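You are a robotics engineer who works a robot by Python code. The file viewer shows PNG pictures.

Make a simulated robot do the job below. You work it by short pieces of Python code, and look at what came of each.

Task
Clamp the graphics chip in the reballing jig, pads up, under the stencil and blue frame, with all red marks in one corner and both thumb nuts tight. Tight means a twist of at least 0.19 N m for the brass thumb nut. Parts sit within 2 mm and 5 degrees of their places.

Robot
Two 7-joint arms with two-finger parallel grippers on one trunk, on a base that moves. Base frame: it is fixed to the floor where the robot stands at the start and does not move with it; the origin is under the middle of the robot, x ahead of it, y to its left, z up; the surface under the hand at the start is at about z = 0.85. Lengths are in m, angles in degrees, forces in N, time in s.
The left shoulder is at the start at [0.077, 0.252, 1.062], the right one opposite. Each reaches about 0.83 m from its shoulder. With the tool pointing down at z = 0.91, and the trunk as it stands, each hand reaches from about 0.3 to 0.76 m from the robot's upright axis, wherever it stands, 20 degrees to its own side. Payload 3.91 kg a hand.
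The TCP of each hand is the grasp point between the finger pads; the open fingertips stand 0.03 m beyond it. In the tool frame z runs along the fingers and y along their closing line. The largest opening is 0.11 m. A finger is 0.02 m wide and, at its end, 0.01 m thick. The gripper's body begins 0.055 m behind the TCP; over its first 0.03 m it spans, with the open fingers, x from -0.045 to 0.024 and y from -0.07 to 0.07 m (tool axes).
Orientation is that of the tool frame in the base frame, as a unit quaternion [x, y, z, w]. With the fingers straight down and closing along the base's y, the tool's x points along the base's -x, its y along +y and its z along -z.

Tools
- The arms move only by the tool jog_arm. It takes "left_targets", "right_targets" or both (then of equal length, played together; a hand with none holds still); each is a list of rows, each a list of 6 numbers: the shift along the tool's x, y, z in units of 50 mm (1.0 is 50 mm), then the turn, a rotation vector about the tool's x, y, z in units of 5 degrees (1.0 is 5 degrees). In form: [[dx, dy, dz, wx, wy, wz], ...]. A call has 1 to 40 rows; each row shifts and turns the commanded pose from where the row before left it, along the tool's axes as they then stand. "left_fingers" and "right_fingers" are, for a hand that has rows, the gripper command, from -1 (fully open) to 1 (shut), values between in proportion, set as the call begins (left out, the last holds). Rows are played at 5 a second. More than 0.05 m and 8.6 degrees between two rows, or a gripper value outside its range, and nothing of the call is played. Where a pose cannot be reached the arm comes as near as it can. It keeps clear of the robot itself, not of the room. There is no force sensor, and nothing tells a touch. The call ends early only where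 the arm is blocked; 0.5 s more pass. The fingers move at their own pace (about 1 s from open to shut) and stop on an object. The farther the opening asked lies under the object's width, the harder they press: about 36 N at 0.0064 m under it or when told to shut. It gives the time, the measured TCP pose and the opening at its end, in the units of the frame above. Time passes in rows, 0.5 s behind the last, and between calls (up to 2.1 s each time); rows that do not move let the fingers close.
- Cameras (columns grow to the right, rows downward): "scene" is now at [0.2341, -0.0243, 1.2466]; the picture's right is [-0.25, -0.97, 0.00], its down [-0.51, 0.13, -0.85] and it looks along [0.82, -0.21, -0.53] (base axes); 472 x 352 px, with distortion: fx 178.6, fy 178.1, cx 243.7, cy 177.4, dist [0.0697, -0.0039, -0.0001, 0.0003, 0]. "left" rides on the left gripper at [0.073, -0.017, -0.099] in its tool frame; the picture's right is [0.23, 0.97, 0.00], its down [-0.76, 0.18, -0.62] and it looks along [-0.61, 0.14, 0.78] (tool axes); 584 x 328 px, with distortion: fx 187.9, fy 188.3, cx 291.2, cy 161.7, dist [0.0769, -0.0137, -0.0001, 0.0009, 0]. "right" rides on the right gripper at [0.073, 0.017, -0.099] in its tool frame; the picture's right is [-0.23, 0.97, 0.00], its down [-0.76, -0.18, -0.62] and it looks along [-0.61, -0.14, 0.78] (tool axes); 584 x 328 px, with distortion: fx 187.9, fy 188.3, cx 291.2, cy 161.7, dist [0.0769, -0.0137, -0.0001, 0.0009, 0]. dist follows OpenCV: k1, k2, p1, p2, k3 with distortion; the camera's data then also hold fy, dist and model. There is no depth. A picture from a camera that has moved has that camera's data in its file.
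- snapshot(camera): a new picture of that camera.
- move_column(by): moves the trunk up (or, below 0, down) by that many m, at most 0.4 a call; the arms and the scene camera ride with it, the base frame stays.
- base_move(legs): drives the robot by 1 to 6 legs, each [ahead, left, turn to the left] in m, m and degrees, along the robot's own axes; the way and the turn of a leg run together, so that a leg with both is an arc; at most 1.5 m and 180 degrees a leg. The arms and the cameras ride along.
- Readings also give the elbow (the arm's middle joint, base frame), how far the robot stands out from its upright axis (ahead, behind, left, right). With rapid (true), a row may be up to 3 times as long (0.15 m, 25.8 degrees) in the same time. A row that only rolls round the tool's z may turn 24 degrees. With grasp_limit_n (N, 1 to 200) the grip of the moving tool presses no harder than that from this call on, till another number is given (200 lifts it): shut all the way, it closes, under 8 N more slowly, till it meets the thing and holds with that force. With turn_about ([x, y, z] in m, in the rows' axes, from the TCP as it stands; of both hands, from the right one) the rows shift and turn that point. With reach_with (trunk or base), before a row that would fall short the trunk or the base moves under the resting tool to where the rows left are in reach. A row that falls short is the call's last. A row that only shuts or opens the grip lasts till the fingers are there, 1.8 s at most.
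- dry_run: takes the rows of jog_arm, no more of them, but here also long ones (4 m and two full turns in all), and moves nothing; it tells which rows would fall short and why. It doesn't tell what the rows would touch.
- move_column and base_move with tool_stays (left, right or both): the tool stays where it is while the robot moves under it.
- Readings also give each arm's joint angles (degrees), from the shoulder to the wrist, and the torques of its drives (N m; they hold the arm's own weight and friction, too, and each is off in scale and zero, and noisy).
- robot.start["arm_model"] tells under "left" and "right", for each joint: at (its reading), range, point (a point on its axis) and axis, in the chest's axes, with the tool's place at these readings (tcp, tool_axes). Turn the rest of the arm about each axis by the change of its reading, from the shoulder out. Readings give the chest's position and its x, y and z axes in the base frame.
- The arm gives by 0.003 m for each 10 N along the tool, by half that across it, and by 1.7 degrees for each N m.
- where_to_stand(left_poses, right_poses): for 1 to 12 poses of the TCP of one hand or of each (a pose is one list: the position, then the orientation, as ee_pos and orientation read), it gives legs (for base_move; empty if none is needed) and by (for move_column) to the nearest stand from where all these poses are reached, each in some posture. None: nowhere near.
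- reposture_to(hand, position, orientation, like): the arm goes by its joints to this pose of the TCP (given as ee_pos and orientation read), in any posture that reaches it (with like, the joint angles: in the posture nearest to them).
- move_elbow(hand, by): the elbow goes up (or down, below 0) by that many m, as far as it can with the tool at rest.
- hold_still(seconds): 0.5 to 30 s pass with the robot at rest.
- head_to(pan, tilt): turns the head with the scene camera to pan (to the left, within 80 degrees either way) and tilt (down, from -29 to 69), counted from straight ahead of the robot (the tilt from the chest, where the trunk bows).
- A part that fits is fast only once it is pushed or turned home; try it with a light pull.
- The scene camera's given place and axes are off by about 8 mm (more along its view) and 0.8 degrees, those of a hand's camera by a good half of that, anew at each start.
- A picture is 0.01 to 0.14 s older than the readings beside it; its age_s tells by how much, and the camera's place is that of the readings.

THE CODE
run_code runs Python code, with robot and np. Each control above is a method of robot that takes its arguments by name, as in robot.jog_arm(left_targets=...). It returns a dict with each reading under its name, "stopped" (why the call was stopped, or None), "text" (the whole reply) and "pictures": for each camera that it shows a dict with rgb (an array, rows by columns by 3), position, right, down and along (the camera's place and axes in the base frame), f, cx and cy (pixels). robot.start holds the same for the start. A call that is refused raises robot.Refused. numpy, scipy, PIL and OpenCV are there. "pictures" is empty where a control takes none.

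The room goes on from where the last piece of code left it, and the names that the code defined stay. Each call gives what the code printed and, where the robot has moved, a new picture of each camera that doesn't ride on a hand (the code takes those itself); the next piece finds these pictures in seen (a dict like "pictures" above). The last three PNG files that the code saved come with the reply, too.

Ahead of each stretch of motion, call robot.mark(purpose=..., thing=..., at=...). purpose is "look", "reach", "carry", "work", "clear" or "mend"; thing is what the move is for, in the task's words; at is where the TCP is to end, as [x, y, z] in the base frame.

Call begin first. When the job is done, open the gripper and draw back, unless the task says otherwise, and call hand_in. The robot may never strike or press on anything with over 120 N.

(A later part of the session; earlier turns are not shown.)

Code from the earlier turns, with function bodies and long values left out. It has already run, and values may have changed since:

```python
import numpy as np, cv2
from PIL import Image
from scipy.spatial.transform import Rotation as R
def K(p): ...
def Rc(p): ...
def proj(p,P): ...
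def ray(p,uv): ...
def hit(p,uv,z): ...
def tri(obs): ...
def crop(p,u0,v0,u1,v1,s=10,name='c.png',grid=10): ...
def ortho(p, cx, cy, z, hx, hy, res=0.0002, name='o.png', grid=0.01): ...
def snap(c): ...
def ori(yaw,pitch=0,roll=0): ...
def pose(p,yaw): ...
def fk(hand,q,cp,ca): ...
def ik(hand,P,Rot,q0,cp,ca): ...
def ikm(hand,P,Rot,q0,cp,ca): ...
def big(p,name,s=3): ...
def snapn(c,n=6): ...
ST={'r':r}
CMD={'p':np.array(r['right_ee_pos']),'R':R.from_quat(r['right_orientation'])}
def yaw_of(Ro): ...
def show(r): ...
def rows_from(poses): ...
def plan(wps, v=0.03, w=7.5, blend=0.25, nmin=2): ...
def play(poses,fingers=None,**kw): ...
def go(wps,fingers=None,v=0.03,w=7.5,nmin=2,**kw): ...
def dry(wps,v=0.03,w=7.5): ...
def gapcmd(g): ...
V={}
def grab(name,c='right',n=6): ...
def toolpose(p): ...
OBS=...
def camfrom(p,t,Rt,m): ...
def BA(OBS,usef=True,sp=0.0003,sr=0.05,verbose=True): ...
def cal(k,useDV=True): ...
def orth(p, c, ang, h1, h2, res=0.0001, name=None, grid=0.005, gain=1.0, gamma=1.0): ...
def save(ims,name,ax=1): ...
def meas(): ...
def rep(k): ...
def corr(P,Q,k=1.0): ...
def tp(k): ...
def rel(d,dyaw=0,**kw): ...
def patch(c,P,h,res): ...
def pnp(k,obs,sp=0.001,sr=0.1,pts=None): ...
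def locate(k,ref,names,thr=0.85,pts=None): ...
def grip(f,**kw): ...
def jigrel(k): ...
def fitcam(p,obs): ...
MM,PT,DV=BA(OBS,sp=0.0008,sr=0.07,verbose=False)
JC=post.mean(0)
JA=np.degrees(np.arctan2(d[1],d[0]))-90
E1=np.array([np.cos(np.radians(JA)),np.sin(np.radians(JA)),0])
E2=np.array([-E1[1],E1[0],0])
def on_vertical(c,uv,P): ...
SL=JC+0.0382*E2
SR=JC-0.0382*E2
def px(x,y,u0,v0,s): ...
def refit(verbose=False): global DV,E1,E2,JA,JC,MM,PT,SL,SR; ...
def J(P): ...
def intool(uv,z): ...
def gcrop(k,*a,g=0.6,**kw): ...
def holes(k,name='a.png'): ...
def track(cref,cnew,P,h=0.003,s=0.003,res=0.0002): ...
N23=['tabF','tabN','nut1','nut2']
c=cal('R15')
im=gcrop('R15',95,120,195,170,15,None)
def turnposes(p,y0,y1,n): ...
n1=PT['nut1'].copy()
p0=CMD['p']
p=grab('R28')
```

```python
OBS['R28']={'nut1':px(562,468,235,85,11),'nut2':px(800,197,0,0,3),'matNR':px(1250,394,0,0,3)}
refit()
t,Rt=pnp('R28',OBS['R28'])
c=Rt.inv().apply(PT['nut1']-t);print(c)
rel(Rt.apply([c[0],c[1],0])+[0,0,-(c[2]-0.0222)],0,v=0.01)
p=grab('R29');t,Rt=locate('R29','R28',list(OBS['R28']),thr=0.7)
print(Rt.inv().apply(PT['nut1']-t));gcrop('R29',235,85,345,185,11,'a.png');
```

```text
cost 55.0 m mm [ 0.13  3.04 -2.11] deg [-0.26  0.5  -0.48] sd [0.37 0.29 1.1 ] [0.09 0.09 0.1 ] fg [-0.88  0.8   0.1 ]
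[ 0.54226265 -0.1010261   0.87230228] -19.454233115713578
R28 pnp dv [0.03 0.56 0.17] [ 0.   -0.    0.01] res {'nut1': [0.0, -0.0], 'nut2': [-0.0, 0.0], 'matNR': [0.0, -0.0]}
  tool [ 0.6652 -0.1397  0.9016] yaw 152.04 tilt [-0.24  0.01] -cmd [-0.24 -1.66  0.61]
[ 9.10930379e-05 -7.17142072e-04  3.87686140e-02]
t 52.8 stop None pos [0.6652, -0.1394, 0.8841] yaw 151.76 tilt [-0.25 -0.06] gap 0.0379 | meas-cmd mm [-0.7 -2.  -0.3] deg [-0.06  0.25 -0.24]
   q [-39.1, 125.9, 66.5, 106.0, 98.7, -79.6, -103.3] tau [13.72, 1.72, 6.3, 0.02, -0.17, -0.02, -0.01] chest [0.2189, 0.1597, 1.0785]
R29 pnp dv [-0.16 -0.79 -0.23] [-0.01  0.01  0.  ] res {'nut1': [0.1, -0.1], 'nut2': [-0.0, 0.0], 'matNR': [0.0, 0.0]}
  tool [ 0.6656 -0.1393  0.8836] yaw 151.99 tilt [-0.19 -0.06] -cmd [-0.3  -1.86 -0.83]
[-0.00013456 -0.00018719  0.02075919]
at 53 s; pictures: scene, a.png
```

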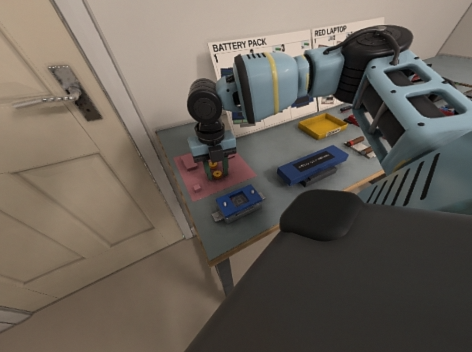

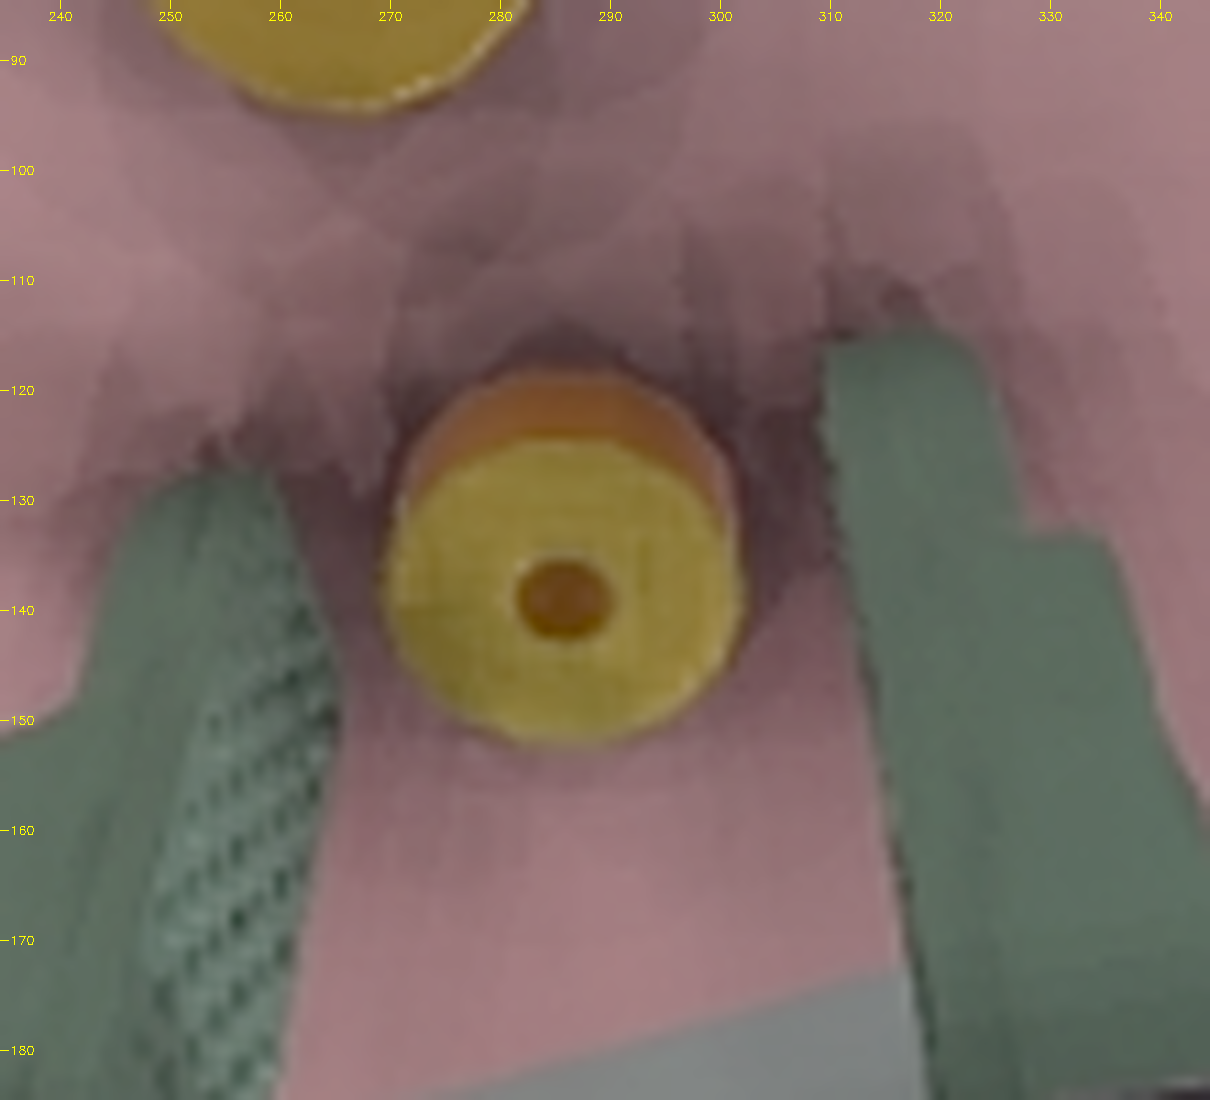

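```python
grip(1,grasp_limit_n=12)
p=grab('R30');t,Rt=locate('R30','R29',list(OBS['R28']),thr=0.7)
print(Rt.inv().apply(PT['nut1']-t))
Q=ori(228); T=SL-[0.0,-0.0012,0]; T[2]=0.931; print(T)
robot.mark(purpose='carry',thing='brass thumb nut',at=[float(SL[0]),float(SL[1]),0.922])
p0=CMD['p']
go([(p0+[0,0,0.03],CMD['R']),([0.64,-0.122,0.946],ori(170)),([0.562,-0.069,0.952],ori(223)),(T+[0,0,0.012],Q),(T,Q)],v=0.025)
p=grab('R31');rep('R31');gcrop('R31',200,50,400,200,7,'a.png');big(p,'b.png');q=grab('S31','scene');crop(q,190,150,280,230,12,'c.png');print(ST['r']['text'])
```

```text
t 54.4 stop None pos [0.6652, -0.1394, 0.8841] yaw 151.76 tilt [-0.25 -0.06] gap 0.0235 | meas-cmd mm [-0.7 -2.  -0.3] deg [-0.06  0.25 -0.24]
   q [-39.1, 125.9, 66.5, 106.0, 98.7, -79.6, -103.3] tau [13.98, 1.74, 6.21, -0.14, -0.12, -0.07, -0.03] chest [0.2189, 0.1597, 1.0785]
R30 pnp dv [-0.07 -0.81 -0.26] [-0.01  0.01 -0.02] res {'nut1': [-0.3, -0.0], 'nut2': [0.2, 0.0], 'matNR': [0.0, 0.0]}
  tool [ 0.6656 -0.1392  0.8836] yaw 151.97 tilt [-0.19 -0.06] -cmd [-0.22 -1.78 -0.86]
[-1.68323941e-04 -7.63251924e-05  2.07290493e-02]
[ 0.5549853  -0.06380702  0.931     ]
t 57.7 stop None pos [0.5548, -0.0645, 0.9311] yaw -132.20 tilt [0.01 0.26] gap 0.0235 | meas-cmd mm [-0.2 -0.7  0.1] deg [ 0.26 -0.01 -0.2 ]
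   q [-36.4, 125.2, 75.3, 130.1, 101.8, -84.5, -155.0] tau [11.86, 1.36, 5.42, -0.23, -0.23, 0.04, 0.0] chest [0.2185, 0.1588, 1.0813]
R31 tool [ 0.5554 -0.0634  0.9317] yaw -132.16 tilt [0.   0.21] | -cmd [0.43 0.37 0.74] [ 0.21 -0.   -0.16]
t: 57.7
left_ee_pos: [0.5879, 0.223, 1.2109]
left_orientation: [0.003, 1.0, 0.0, 0.0]
left_finger_gap: 0.1097
left_joint angles: [156.1, 18.1, -77.2, 83.9, 123.0, -114.1, 76.9]
left_joint torques: [13.77, 1.99, 5.88, -3.43, 0.13, 0.13, 0.1]
left_elbow: [0.5063, 0.4885, 1.2623]
right_ee_pos: [0.5548, -0.0645, 0.9311]
right_orientation: [0.914, 0.405, 0.001, -0.002]
right_finger_gap: 0.0235
right_joint angles: [-36.4, 125.2, 75.3, 130.1, 101.8, -84.5, -155.0]
right_joint torques: [11.86, 1.36, 5.42, -0.23, -0.23, 0.04, 0.0]
right_elbow: [0.4394, -0.3505, 1.1452]
right joints allow a turn about the tool's z of: [340.0, -10.0]
trunk travel left (down, up): [-0.33, 0.185]
robot x, y, heading: [0.1609, 0.1573, -0.3]
stands out: [0.483, 0.31, 0.399, 0.577]
chest position: [0.2185, 0.1588, 1.0813]
chest axes: [[0.8507, -0.0045, -0.5256], [0.0053, 1.0, 0.0], [0.5256, -0.0028, 0.8508]]
head pan, tilt: [-48.1, 44.9]
at 58 s; pictures: scene, a.png, b.png, c.png
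```

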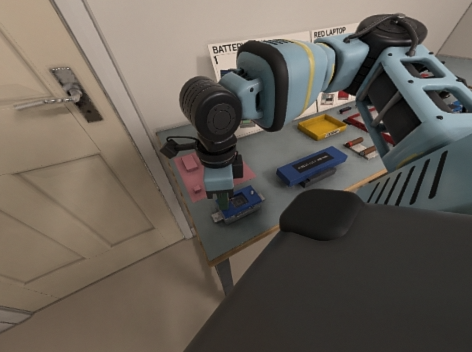

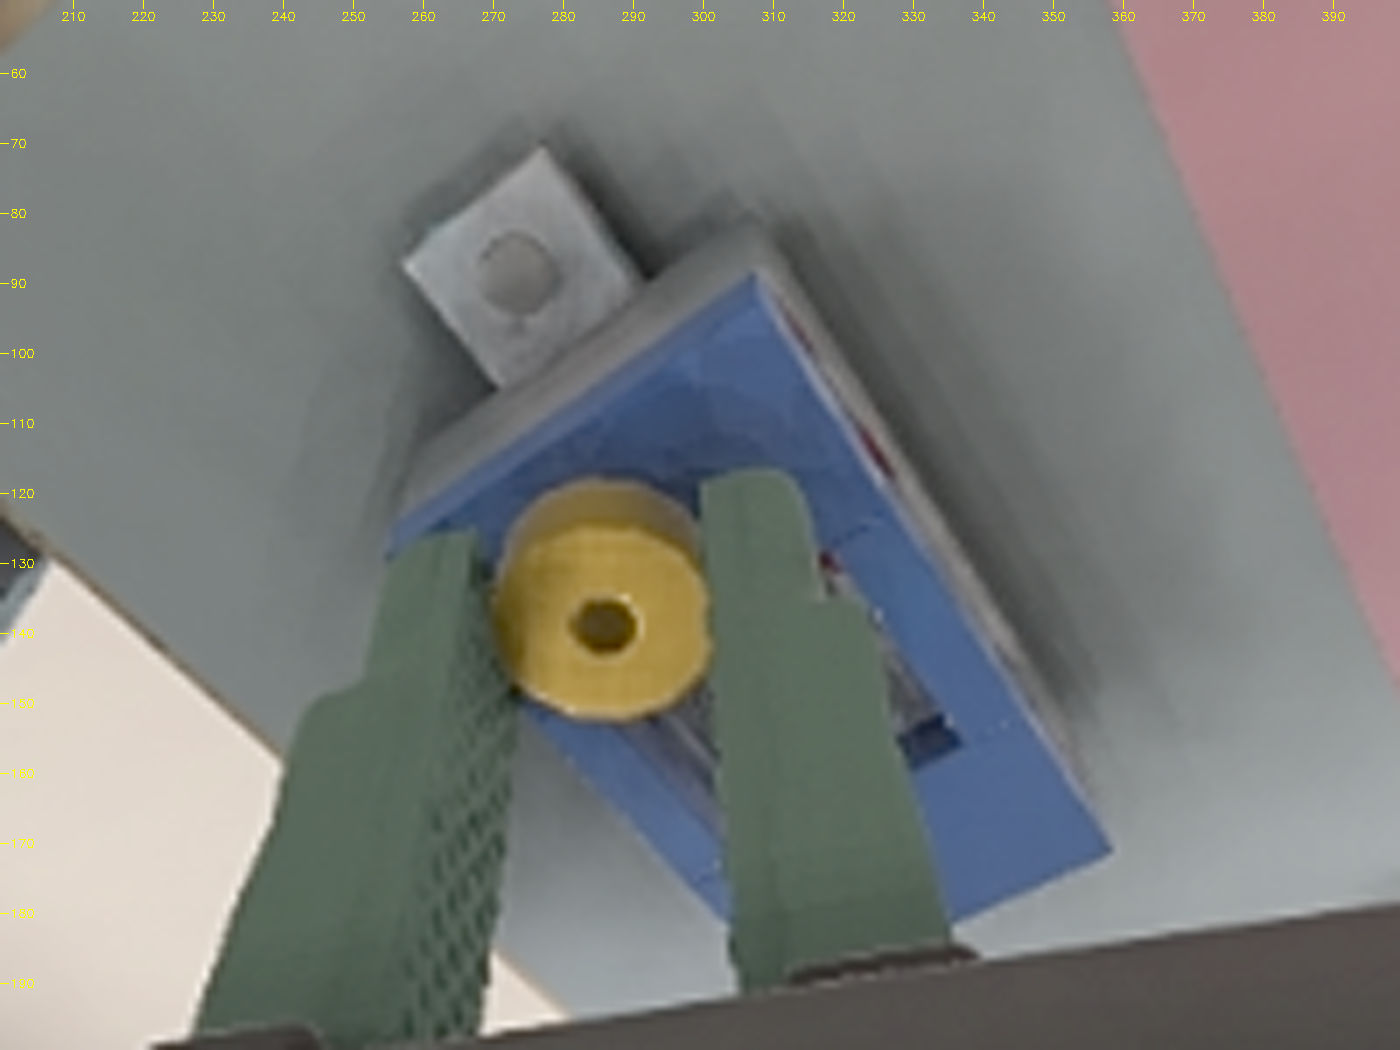

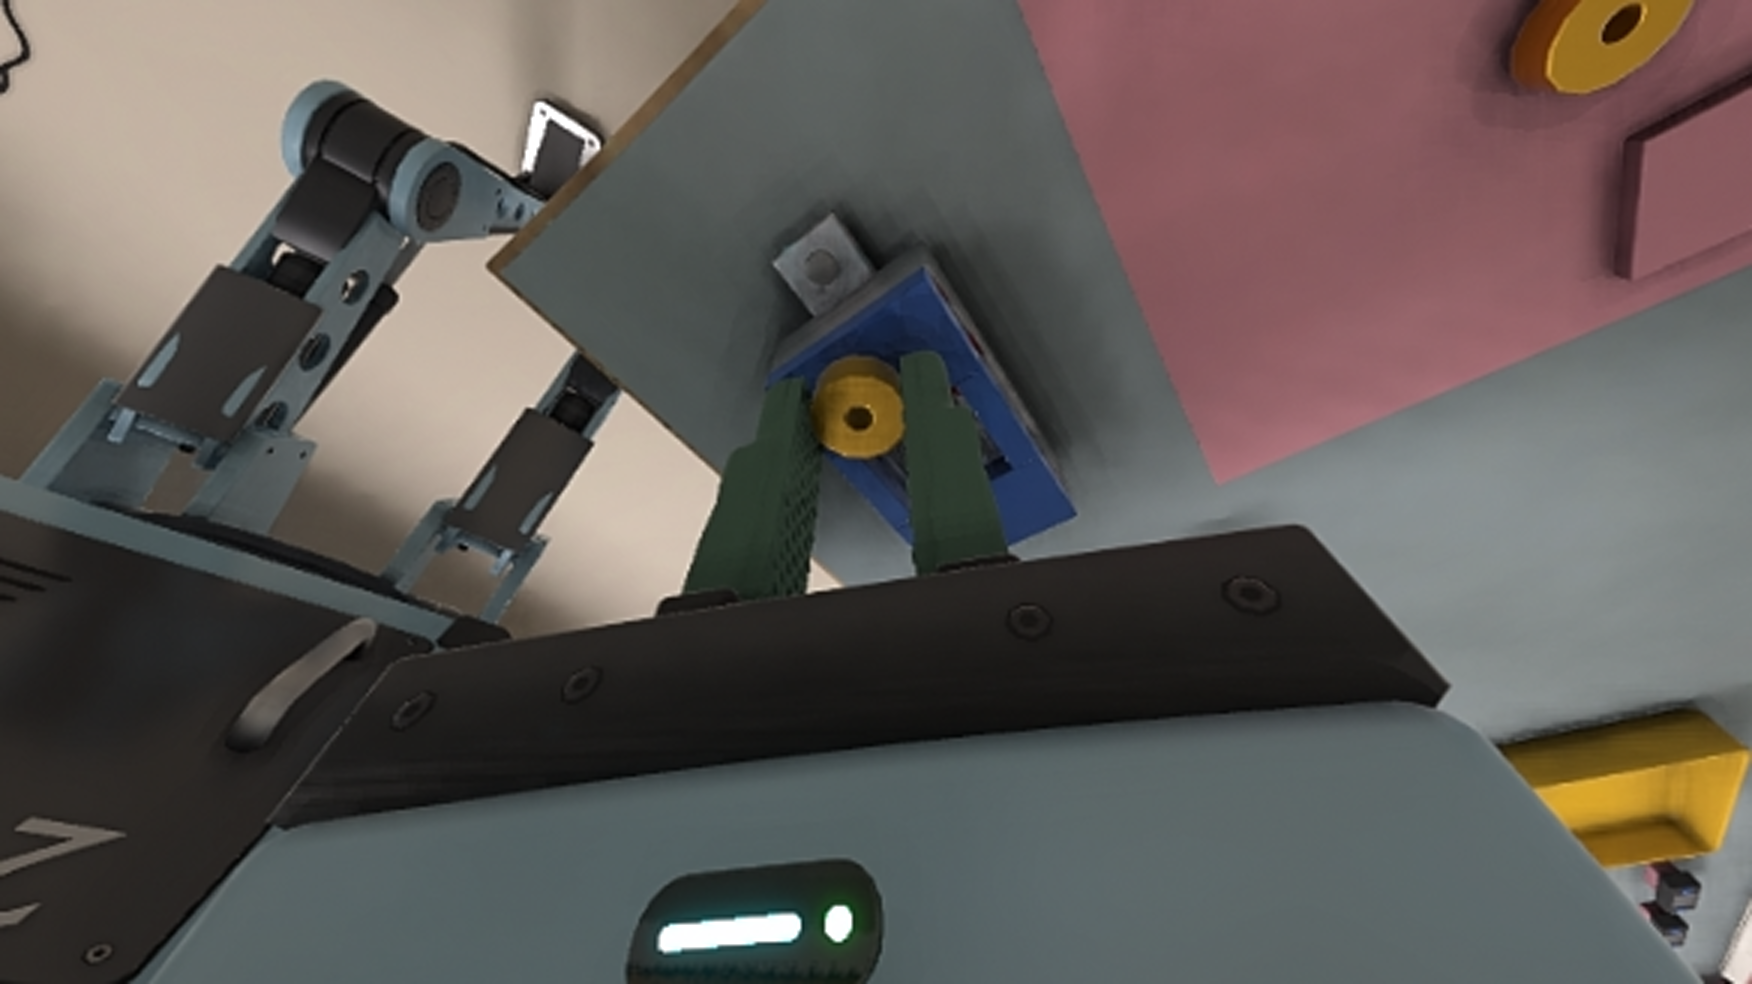

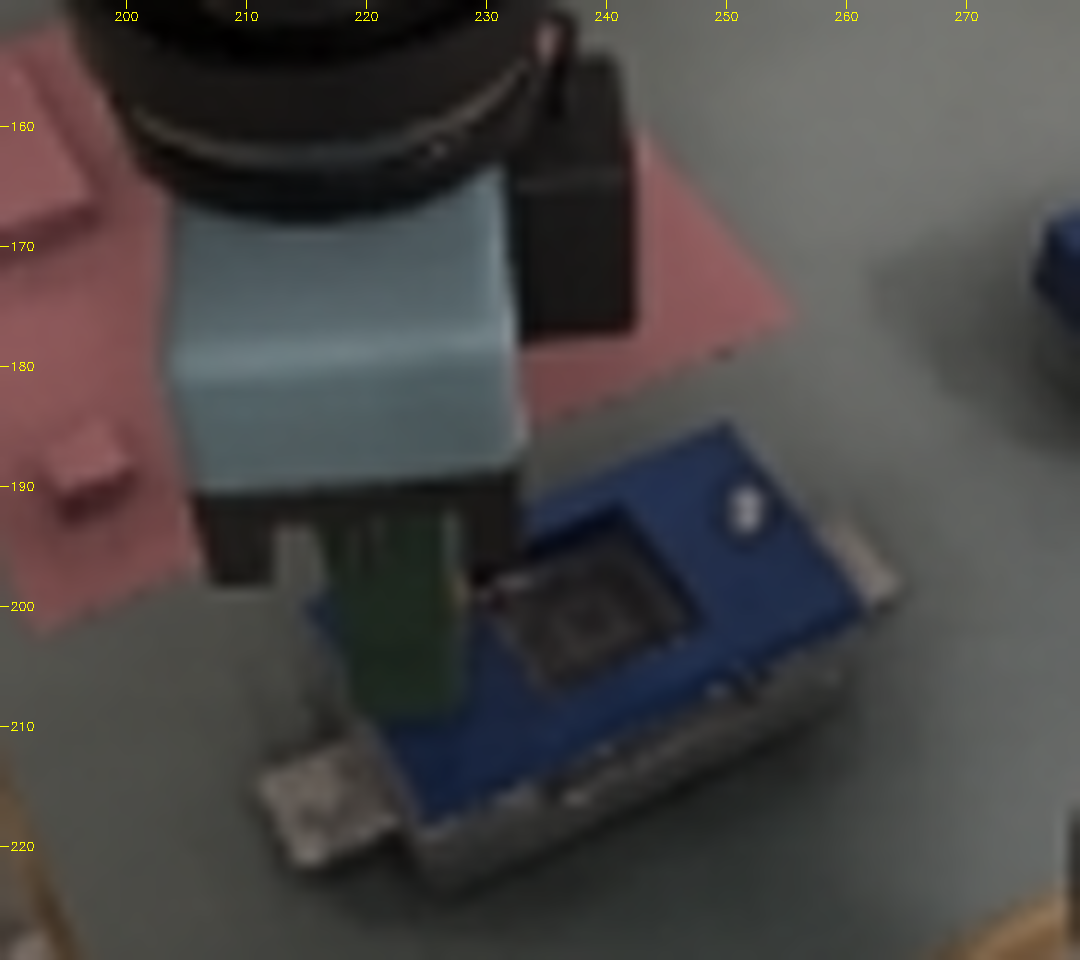

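```python
save([gcrop('R7',335,68,385,122,12,None),gcrop('R31',250,62,320,116,12,None)],'a.png')
gcrop('R27',215,0,335,100,11,'b.png');gcrop('R27',250,140,340,195,12,'c.png');
print(J(PT['tabN']),J(PT['tabF']))
```

```text
[-11.79 -71.8  -18.06] [ 11.54 -71.94 -17.41]
at 58 s; pictures: a.png, b.png, c.png
```

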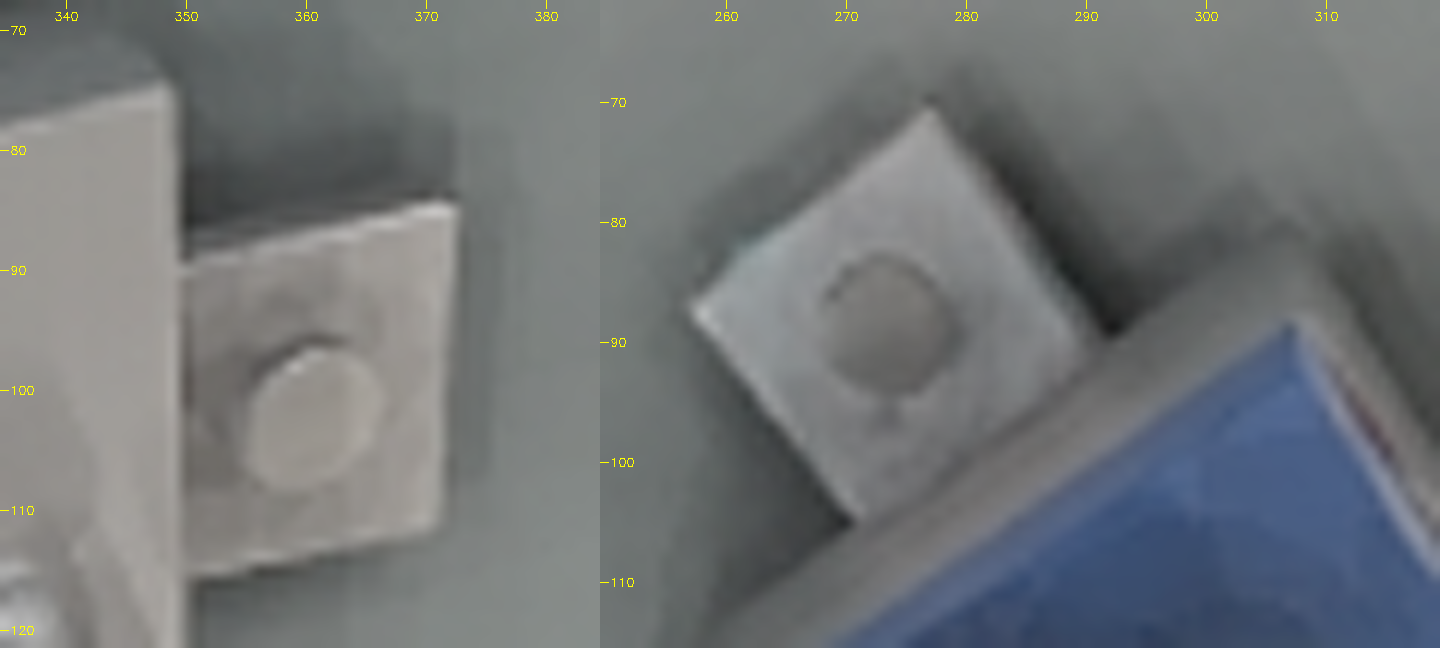

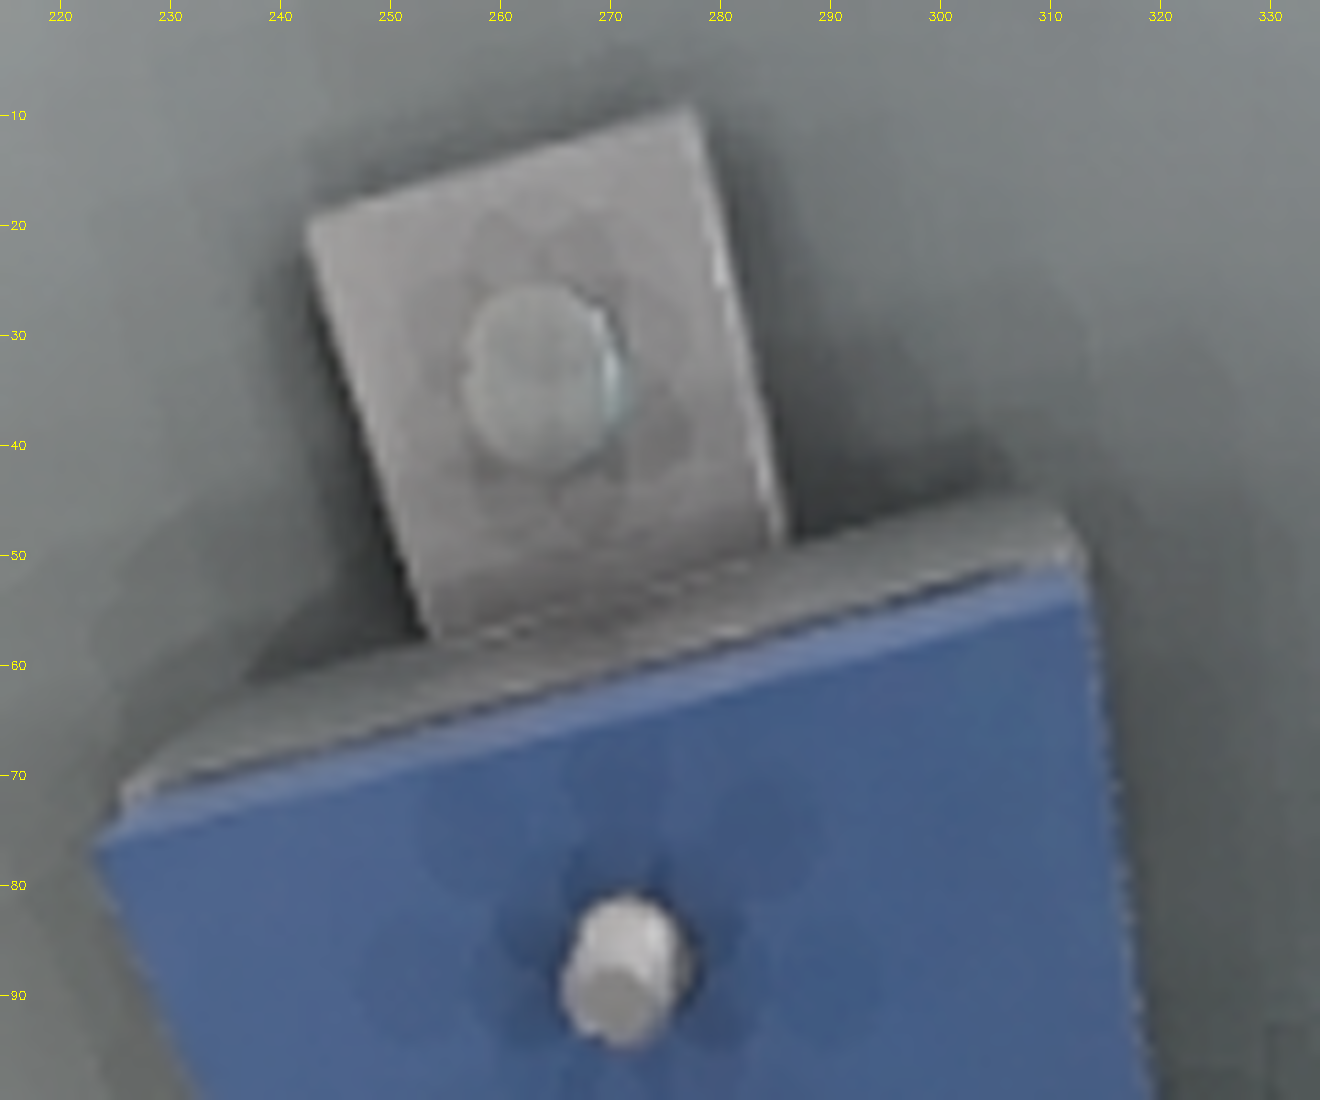

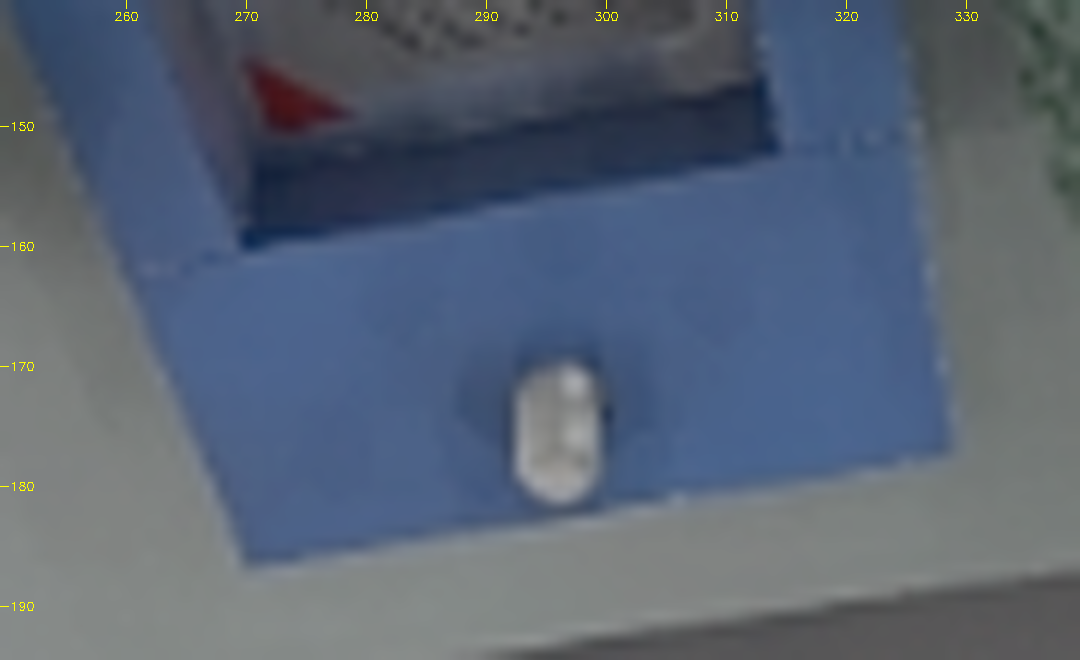

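```python
OBS['R7'].update({'ltN':px(460,203,335,68,12),'ltF':px(441,527,335,68,12),'sL':(339.2,129.3)})
OBS['R4'].update({'sL':(499.8,217.5),'sR':(550.8,135.9)})
OBS['R27']={n:tuple(u) for n,u in V['R27']['obs'].items()}
OBS['R27'].update({'tabF':px(303,217,215,0,11),'tabN':px(697,102,215,0,11),'gFR':px(89,848,215,0,11),'gFL':px(243,570,250,140,12),'sR':px(618,1003,215,0,11),'sL':px(559,478,250,140,12),'wFR':px(277,601,200,0,5)})
OBS['R31']={'ltF':px(931-600,103,250,62,12),'ltN':px(688-600,313,250,62,12),'gFL':px(1298-600,370,250,62,12),'gFR':px(1115,852,200,50,7),'wFR':px(962,745,200,50,7),'matNR':px(1218,484,0,0,3),'nut2':px(1622,24,0,0,3)}
refit()
for n in ['ltN','ltF','tabN','tabF','gFR','gFL','wFR','sL','sR']: print(n,J(PT[n]))
t,Rt=pnp('R31',OBS['R31']);jigrel('R31')
nt=intool(px(604,626,200,50,7),0.0208);print(nt)
print('nut base',J(t+Rt.apply(nt+[0,0,0.013])))
```

```text
cost 61.1 m mm [ 0.19  3.12 -2.01] deg [-0.31  0.48 -0.5 ] sd [0.34 0.25 1.08] [0.08 0.08 0.09] fg [-0.88  0.79  0.09]
[ 0.54231651 -0.1010195   0.8722818 ] -19.454503900528238
ltN [-11.92  71.62 -17.08]
ltF [ 11.8   72.19 -18.4 ]
tabN [-11.82 -71.78 -18.15]
tabF [ 11.52 -71.9  -17.48]
gFR [ 27.59 -49.32  11.54]
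gFL [27.59 50.72 11.71]
wFR [ 18.19 -18.27  11.49]
sL [-0.31 37.7  20.63]
sR [ -0.33 -38.14  20.52]
R31 pnp dv [-0.36  0.14 -0.32] [ 0.01  0.05 -0.03] res {'ltF': [-0.0, 0.0], 'ltN': [0.0, 0.0], 'gFL': [0.2, -0.0], 'gFR': [-0.0, -0.0], 'wFR': [-0.0, 0.0], 'matNR': [-0.2, 0.3], 'nut2': [-0.0, -0.1]}
  tool [ 0.5551 -0.0633  0.9314] yaw -132.18 tilt [-0.04  0.22] -cmd [0.07 0.51 0.42]
tool rel jig mm [-0.55 39.81 59.13] dyaw -112.73 tilt [-0.11  0.2 ]
[-0.00029247 -0.0002684   0.0208    ]
nut base [-0.98 39.76 25.33]
at 58 s; pictures: none, as the robot has not moved
```

```python
SLJ=np.array([-0.25,37.9]);SRJ=np.array([-0.25,-38.1])
rel(0.0007*E1-0.0018*E2+[0,0,-0.003],0)
N31=['ltF','ltN','gFL','gFR','wFR','matNR','nut2']
p=grab('R32');t,Rt=locate('R32','R31',N31);jigrel('R32')
print('nut base',J(t+Rt.apply(nt+[0,0,0.013])))
```

```text
t 58.7 stop None pos [0.5541, -0.0677, 0.9281] yaw -132.20 tilt [0.01 0.26] gap 0.0235 | meas-cmd mm [-0.9 -2.   0.1] deg [ 0.26 -0.01 -0.2 ]
   q [-36.7, 124.7, 74.9, 130.1, 101.2, -84.2, -155.4] tau [11.27, 1.54, 5.54, -0.56, -0.12, -0.07, -0.06] chest [0.2185, 0.1588, 1.0813]
R32 pnp dv [ 0.4  -0.88 -0.99] [-0.03  0.02 -0.08] res {'ltF': [0.2, -0.1], 'ltN': [0.0, 0.2], 'gFL': [-0.1, -0.2], 'gFR': [0.1, -0.0], 'wFR': [0.0, -0.0], 'matNR': [-0.3, 0.2]}
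  tool [ 0.5555 -0.0659  0.9283] yaw -132.23 tilt [0.11 0.23] -cmd [ 0.49 -0.21  0.28]
tool rel jig mm [ 0.79 37.47 56.  ] dyaw -112.77 tilt [0.03 0.25]
nut base [ 0.44 37.46 22.2 ]
at 59 s; pictures: scene
```

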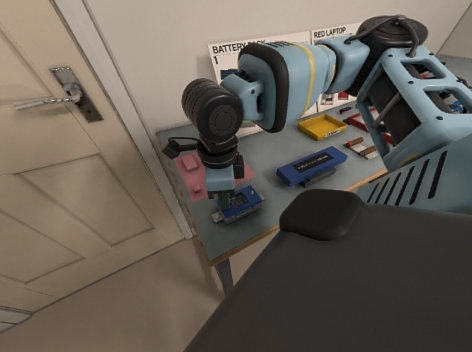

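```python
rel(-0.0005*E1+0.0003*E2+[0,0,-0.005],0,nmin=3)
p=grab('R33');t,Rt=locate('R33','R32',N31);jigrel('R33')
print('nut base',J(t+Rt.apply(nt+[0,0,0.013])))
save([gcrop('R32',255,105,320,165,10,None),gcrop('R33',255,105,320,165,10,None)],'a.png')
```

```text
t 59.9 stop None pos [0.5535, -0.0671, 0.9235] yaw -132.35 tilt [0.06 0.15] gap 0.0228 | meas-cmd mm [-1.2 -1.8  0.5] deg [ 0.15 -0.06 -0.35]
   q [-37.1, 124.8, 74.3, 130.4, 100.5, -83.6, -155.0] tau [11.81, 1.92, 5.53, -0.05, -0.25, -0.09, 0.0] chest [0.2186, 0.1588, 1.0813]
R33 pnp dv [-0.37  0.98  1.08] [0.02 0.01 0.07] res {'ltF': [-0.1, 0.2], 'ltN': [-0.1, 0.0], 'gFL': [0.2, -0.1], 'gFR': [-0.1, -0.0], 'wFR': [0.0, 0.1], 'matNR': [0.2, -0.1]}
  tool [ 0.5549 -0.0652  0.9233] yaw -132.26 tilt [0.06 0.31] -cmd [0.25 0.05 0.29]
tool rel jig mm [-3.000e-02  3.794e+01  5.101e+01] dyaw -112.81 tilt [-0.04  0.31]
nut base [-0.41 37.96 17.21]
at 60 s; pictures: scene, a.png
```

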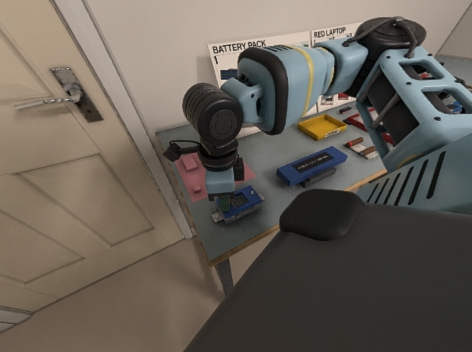

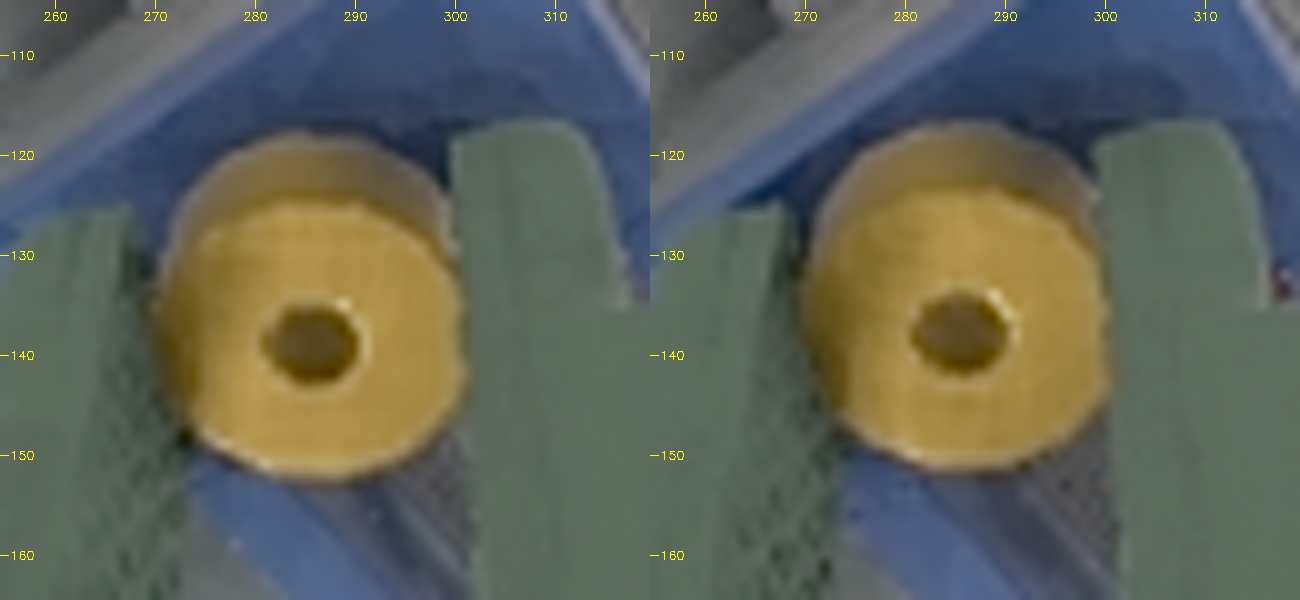

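```python
nt=intool(px(960-650,333,255,105,10),0.0208);print(nt,J(t+Rt.apply(nt+[0,0,0.013])))
rel([0,0,-0.002],0)
p=grab('R34');t,Rt=locate('R34','R33',N31);jigrel('R34')
print('nut base',J(t+Rt.apply(nt+[0,0,0.013])))
save([gcrop('R33',255,105,320,165,10,None),gcrop('R34',255,105,320,165,10,None)],'a.png')
```

```text
[ 0.00071961 -0.00024602  0.0208    ] [-0.   38.88 17.22]
t 60.6 stop None pos [0.5534, -0.067, 0.9235] yaw -132.35 tilt [0.06 0.15] gap 0.0228 | meas-cmd mm [-1.3 -1.7  2.5] deg [ 0.15 -0.06 -0.35]
   q [-37.1, 124.8, 74.3, 130.4, 100.4, -83.6, -155.0] tau [10.52, 1.99, 4.46, -0.04, -0.04, 0.06, -0.03] chest [0.2182, 0.1589, 1.0814]
R34 pnp dv [-0.44  0.97  1.06] [-0.    0.    0.03] res {'ltF': [-0.1, 0.0], 'ltN': [-0.0, 0.0], 'gFL': [0.0, -0.1], 'gFR': [0.1, -0.0], 'wFR': [-0.1, 0.1], 'matNR': [0.1, -0.0]}
  tool [ 0.5548 -0.0652  0.9232] yaw -132.32 tilt [0.13 0.3 ] -cmd [0.17 0.08 2.2 ]
tool rel jig mm [-0.11 37.94 50.91] dyaw -112.87 tilt [0.02 0.32]
nut base [-0.05 38.88 17.12]
at 61 s; pictures: scene, a.png
```

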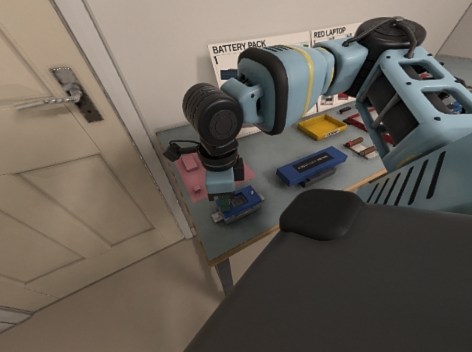

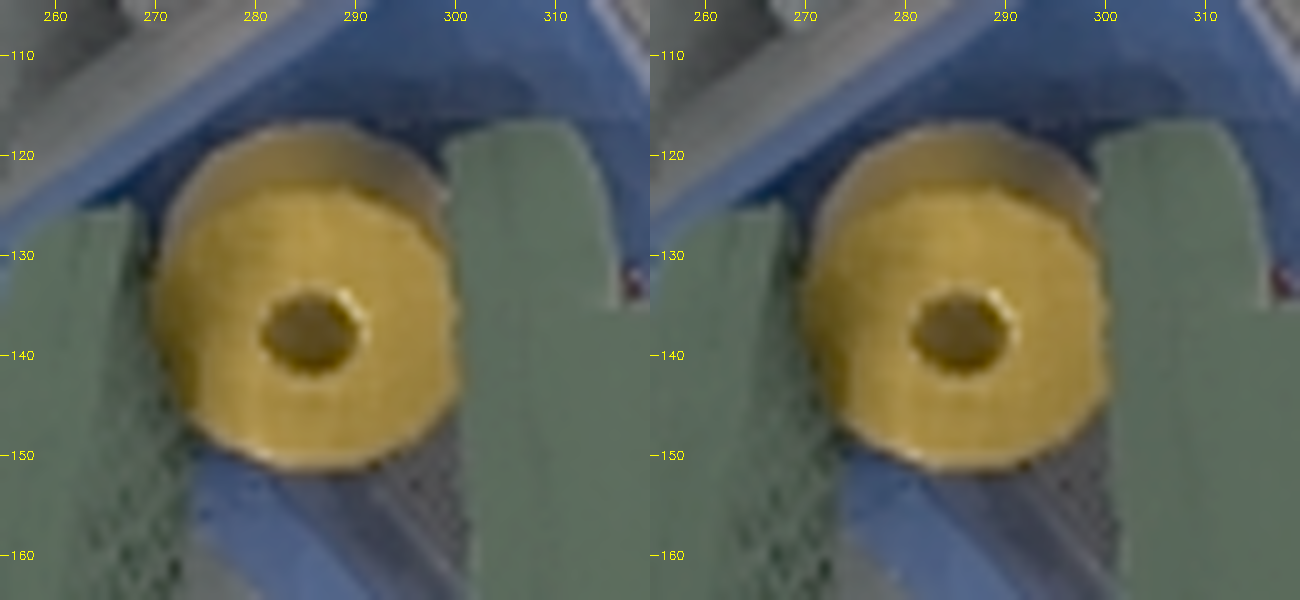

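```python
def roll(deg,fingers=None,step=22,lead=0,**kw):
    n=max(2,int(np.ceil(abs(deg)/step))+1); sp=np.ones(n); 
    if n>2: sp[0]=sp[-1]=0.5
    a=sp/sp.sum()*deg
    rows=[[0.]*6]*lead+[[0.,0.,0.,0.,0.,float(x/5)] for x in a]
    if fingers is not None: kw['right_fingers']=float(fingers)
    r=robot.jog_arm(right_targets=rows,**kw)
    CMD['R']=CMD['R']*R.from_euler('z',deg,degrees=True); ST['r']=r; show(r)
    if r['stopped'] or 'short' in r['text']: print(r['text'])
    return r
robot.mark(purpose='work',thing='brass thumb nut',at=[float(SL[0]),float(SL[1]),0.921])
r=roll(157)
p=grab('R35');rep('R35');big(p,'b.png');gcrop('R35',200,20,400,200,6,'a.png');
```

```text
t 63.0 stop None pos [0.5562, -0.0649, 0.9228] yaw 70.37 tilt [0.06 0.32] gap 0.0228 | meas-cmd mm [1.5 0.4 1.8] deg [ 0.32 -0.05 -0.63]
   q [-31.0, 126.3, 66.5, 130.4, 101.8, -78.9, 1.5] tau [10.69, 1.81, 3.9, 0.38, 0.54, -1.02, 0.0] chest [0.2181, 0.1598, 1.0833]
R35 tool [ 0.5537 -0.0658  0.9219] yaw 70.54 tilt [0.03 0.29] | -cmd [-0.97 -0.54  0.95] [ 0.29 -0.03 -0.46]
at 63 s; pictures: scene, b.png, a.png
```

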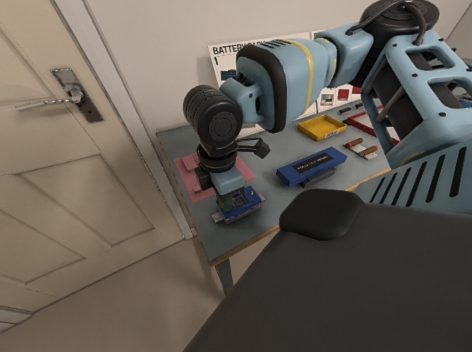

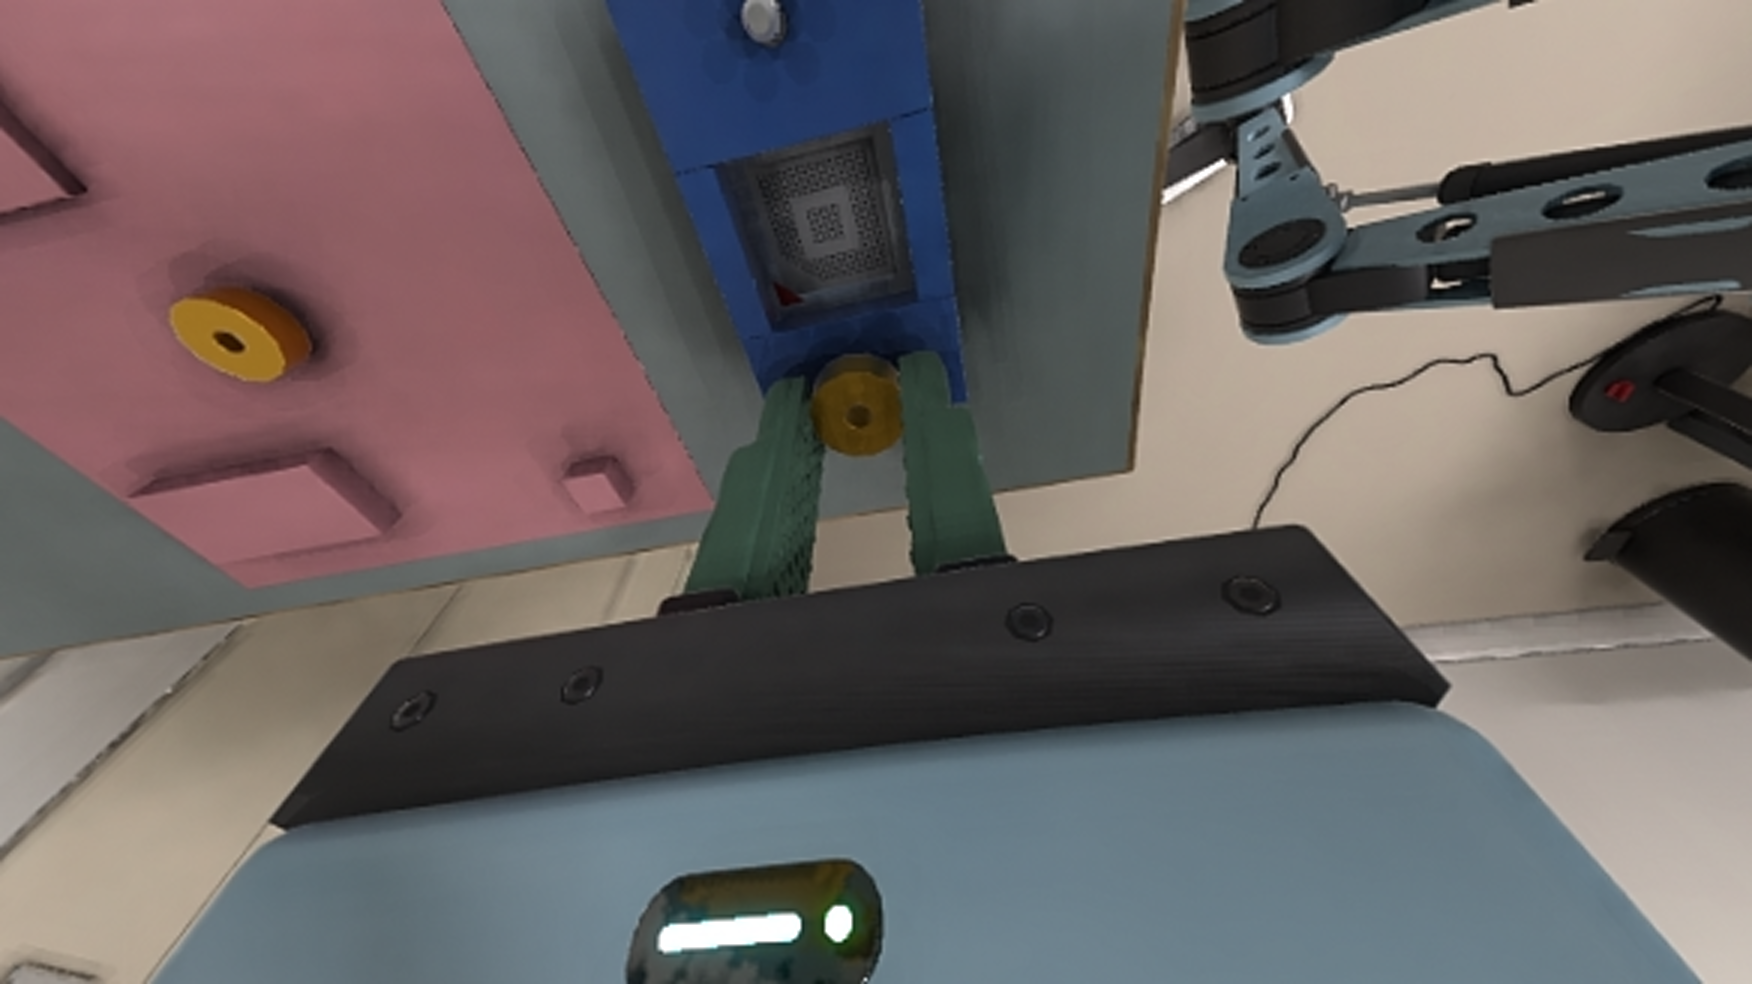

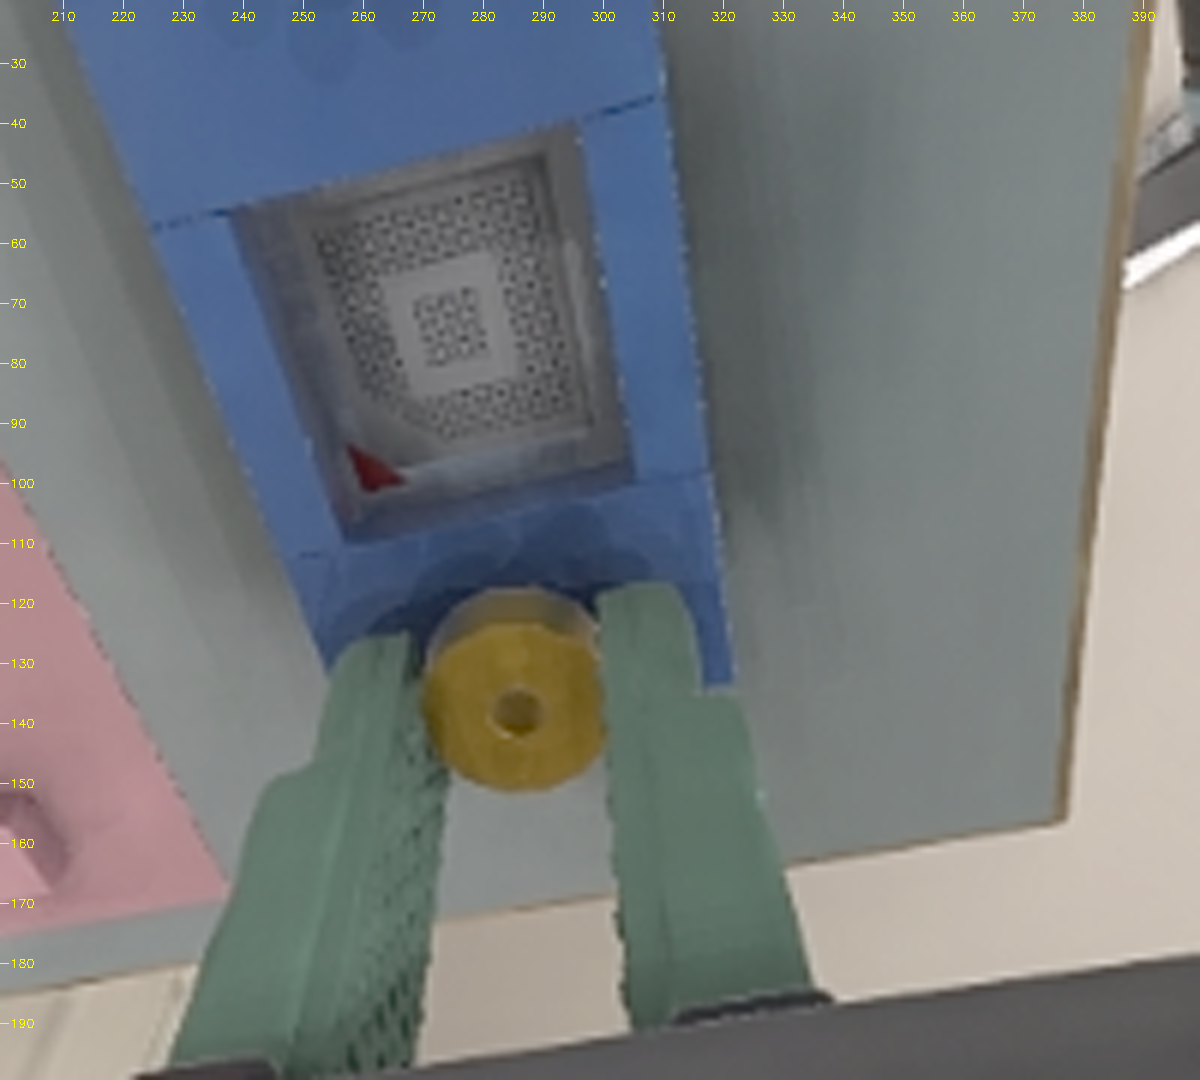

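```python
XP=dict(PT)
def Jinv(a,b,c): return JC+a*1e-3*E1+b*1e-3*E2+[0,0,c*1e-3]
zf=JC[2]+0.0116
XP['wFL']=hit(cal('R27'),px(240,254,250,140,12),zf);XP['wNL']=hit(cal('R27'),px(782,155,250,140,12),zf);XP['gNL']=hit(cal('R27'),px(955,455,250,140,12),zf);XP['gNR']=hit(cal('R27'),px(1090,600,215,0,11),zf)
for n in ['wFL','wNL','gNL','gNR']: print(n,J(XP[n]))
o={'wFR':px(229,212,200,20,6),'wFL':px(343,545,200,20,6),'wNL':px(636,481,200,20,6),'nut2':px(229,342,0,0,3),'sR':px(760,17,0,0,3)}
t,Rt=pnp('R35',o,pts=XP);jigrel('R35')
r=roll(160)
p=grab('R36');rep('R36');big(p,'b.png');gcrop('R36',200,40,400,200,6,'a.png');print(r['text'])
```

```text
wFL [18.88 19.92 11.6 ]
wNL [-19.53  19.75  11.6 ]
gNL [-28.27  50.49  11.6 ]
gNR [-28.4 -49.2  11.6]
R35 pnp dv [1.16 1.09 0.63] [0.05 0.09 0.07] res {'wFR': [0.1, -0.4], 'wFL': [0.2, 0.4], 'wNL': [0.0, 0.2], 'nut2': [0.1, -0.1], 'sR': [-0.9, -0.0]}
  tool [ 0.5549 -0.0647  0.9226] yaw 70.60 tilt [-0.06  0.34] -cmd [0.19 0.55 1.57]
tool rel jig mm [-0.25 38.39 50.29] dyaw 90.06 tilt [-0.17  0.3 ]
t 65.2 stop None pos [0.5547, -0.0676, 0.9223] yaw -89.68 tilt [-0.08 -0.08] gap 0.0228 | meas-cmd mm [ 0.  -2.3  1.3] deg [-0.08  0.08 -0.68]
   q [-20.3, 129.8, 54.8, 130.3, 105.6, -72.1, 159.7] tau [10.46, 3.17, 4.47, 0.24, 0.49, 0.26, 0.01] chest [0.2188, 0.1592, 1.0798]
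R36 tool [ 0.5551 -0.0652  0.9214] yaw -89.56 tilt [0.02 0.08] | -cmd [0.42 0.1  0.39] [ 0.08 -0.02 -0.56]
t: 65.2
left_ee_pos: [0.5878, 0.2227, 1.211]
left_orientation: [0.003, 1.0, 0.0, 0.0]
left_finger_gap: 0.1097
left_joint angles: [156.4, 18.0, -77.1, 83.6, 123.0, -114.3, 76.8]
left_joint torques: [13.19, 2.38, 5.82, -3.14, 0.11, 0.12, 0.11]
left_elbow: [0.5023, 0.486, 1.26]
right_ee_pos: [0.5547, -0.0676, 0.9223]
right_orientation: [0.705, 0.709, -0.001, 0.0]
right_finger_gap: 0.0228
right_joint angles: [-20.3, 129.8, 54.8, 130.3, 105.6, -72.1, 159.7]
right_joint torques: [10.46, 3.17, 4.47, 0.24, 0.49, 0.26, 0.01]
right_elbow: [0.4286, -0.3331, 1.1989]
right joints allow a turn about the tool's z of: [10.0, -330.0]
trunk travel left (down, up): [-0.334, 0.18]
robot x, y, heading: [0.1601, 0.1595, -0.3]
stands out: [0.472, 0.31, 0.398, 0.568]
chest position: [0.2188, 0.1592, 1.0798]
chest axes: [[0.8499, -0.0044, -0.5269], [0.0053, 1.0, 0.0001], [0.5269, -0.0029, 0.8499]]
head pan, tilt: [-48.1, 44.9]
at 65 s; pictures: scene, b.png, a.png
```

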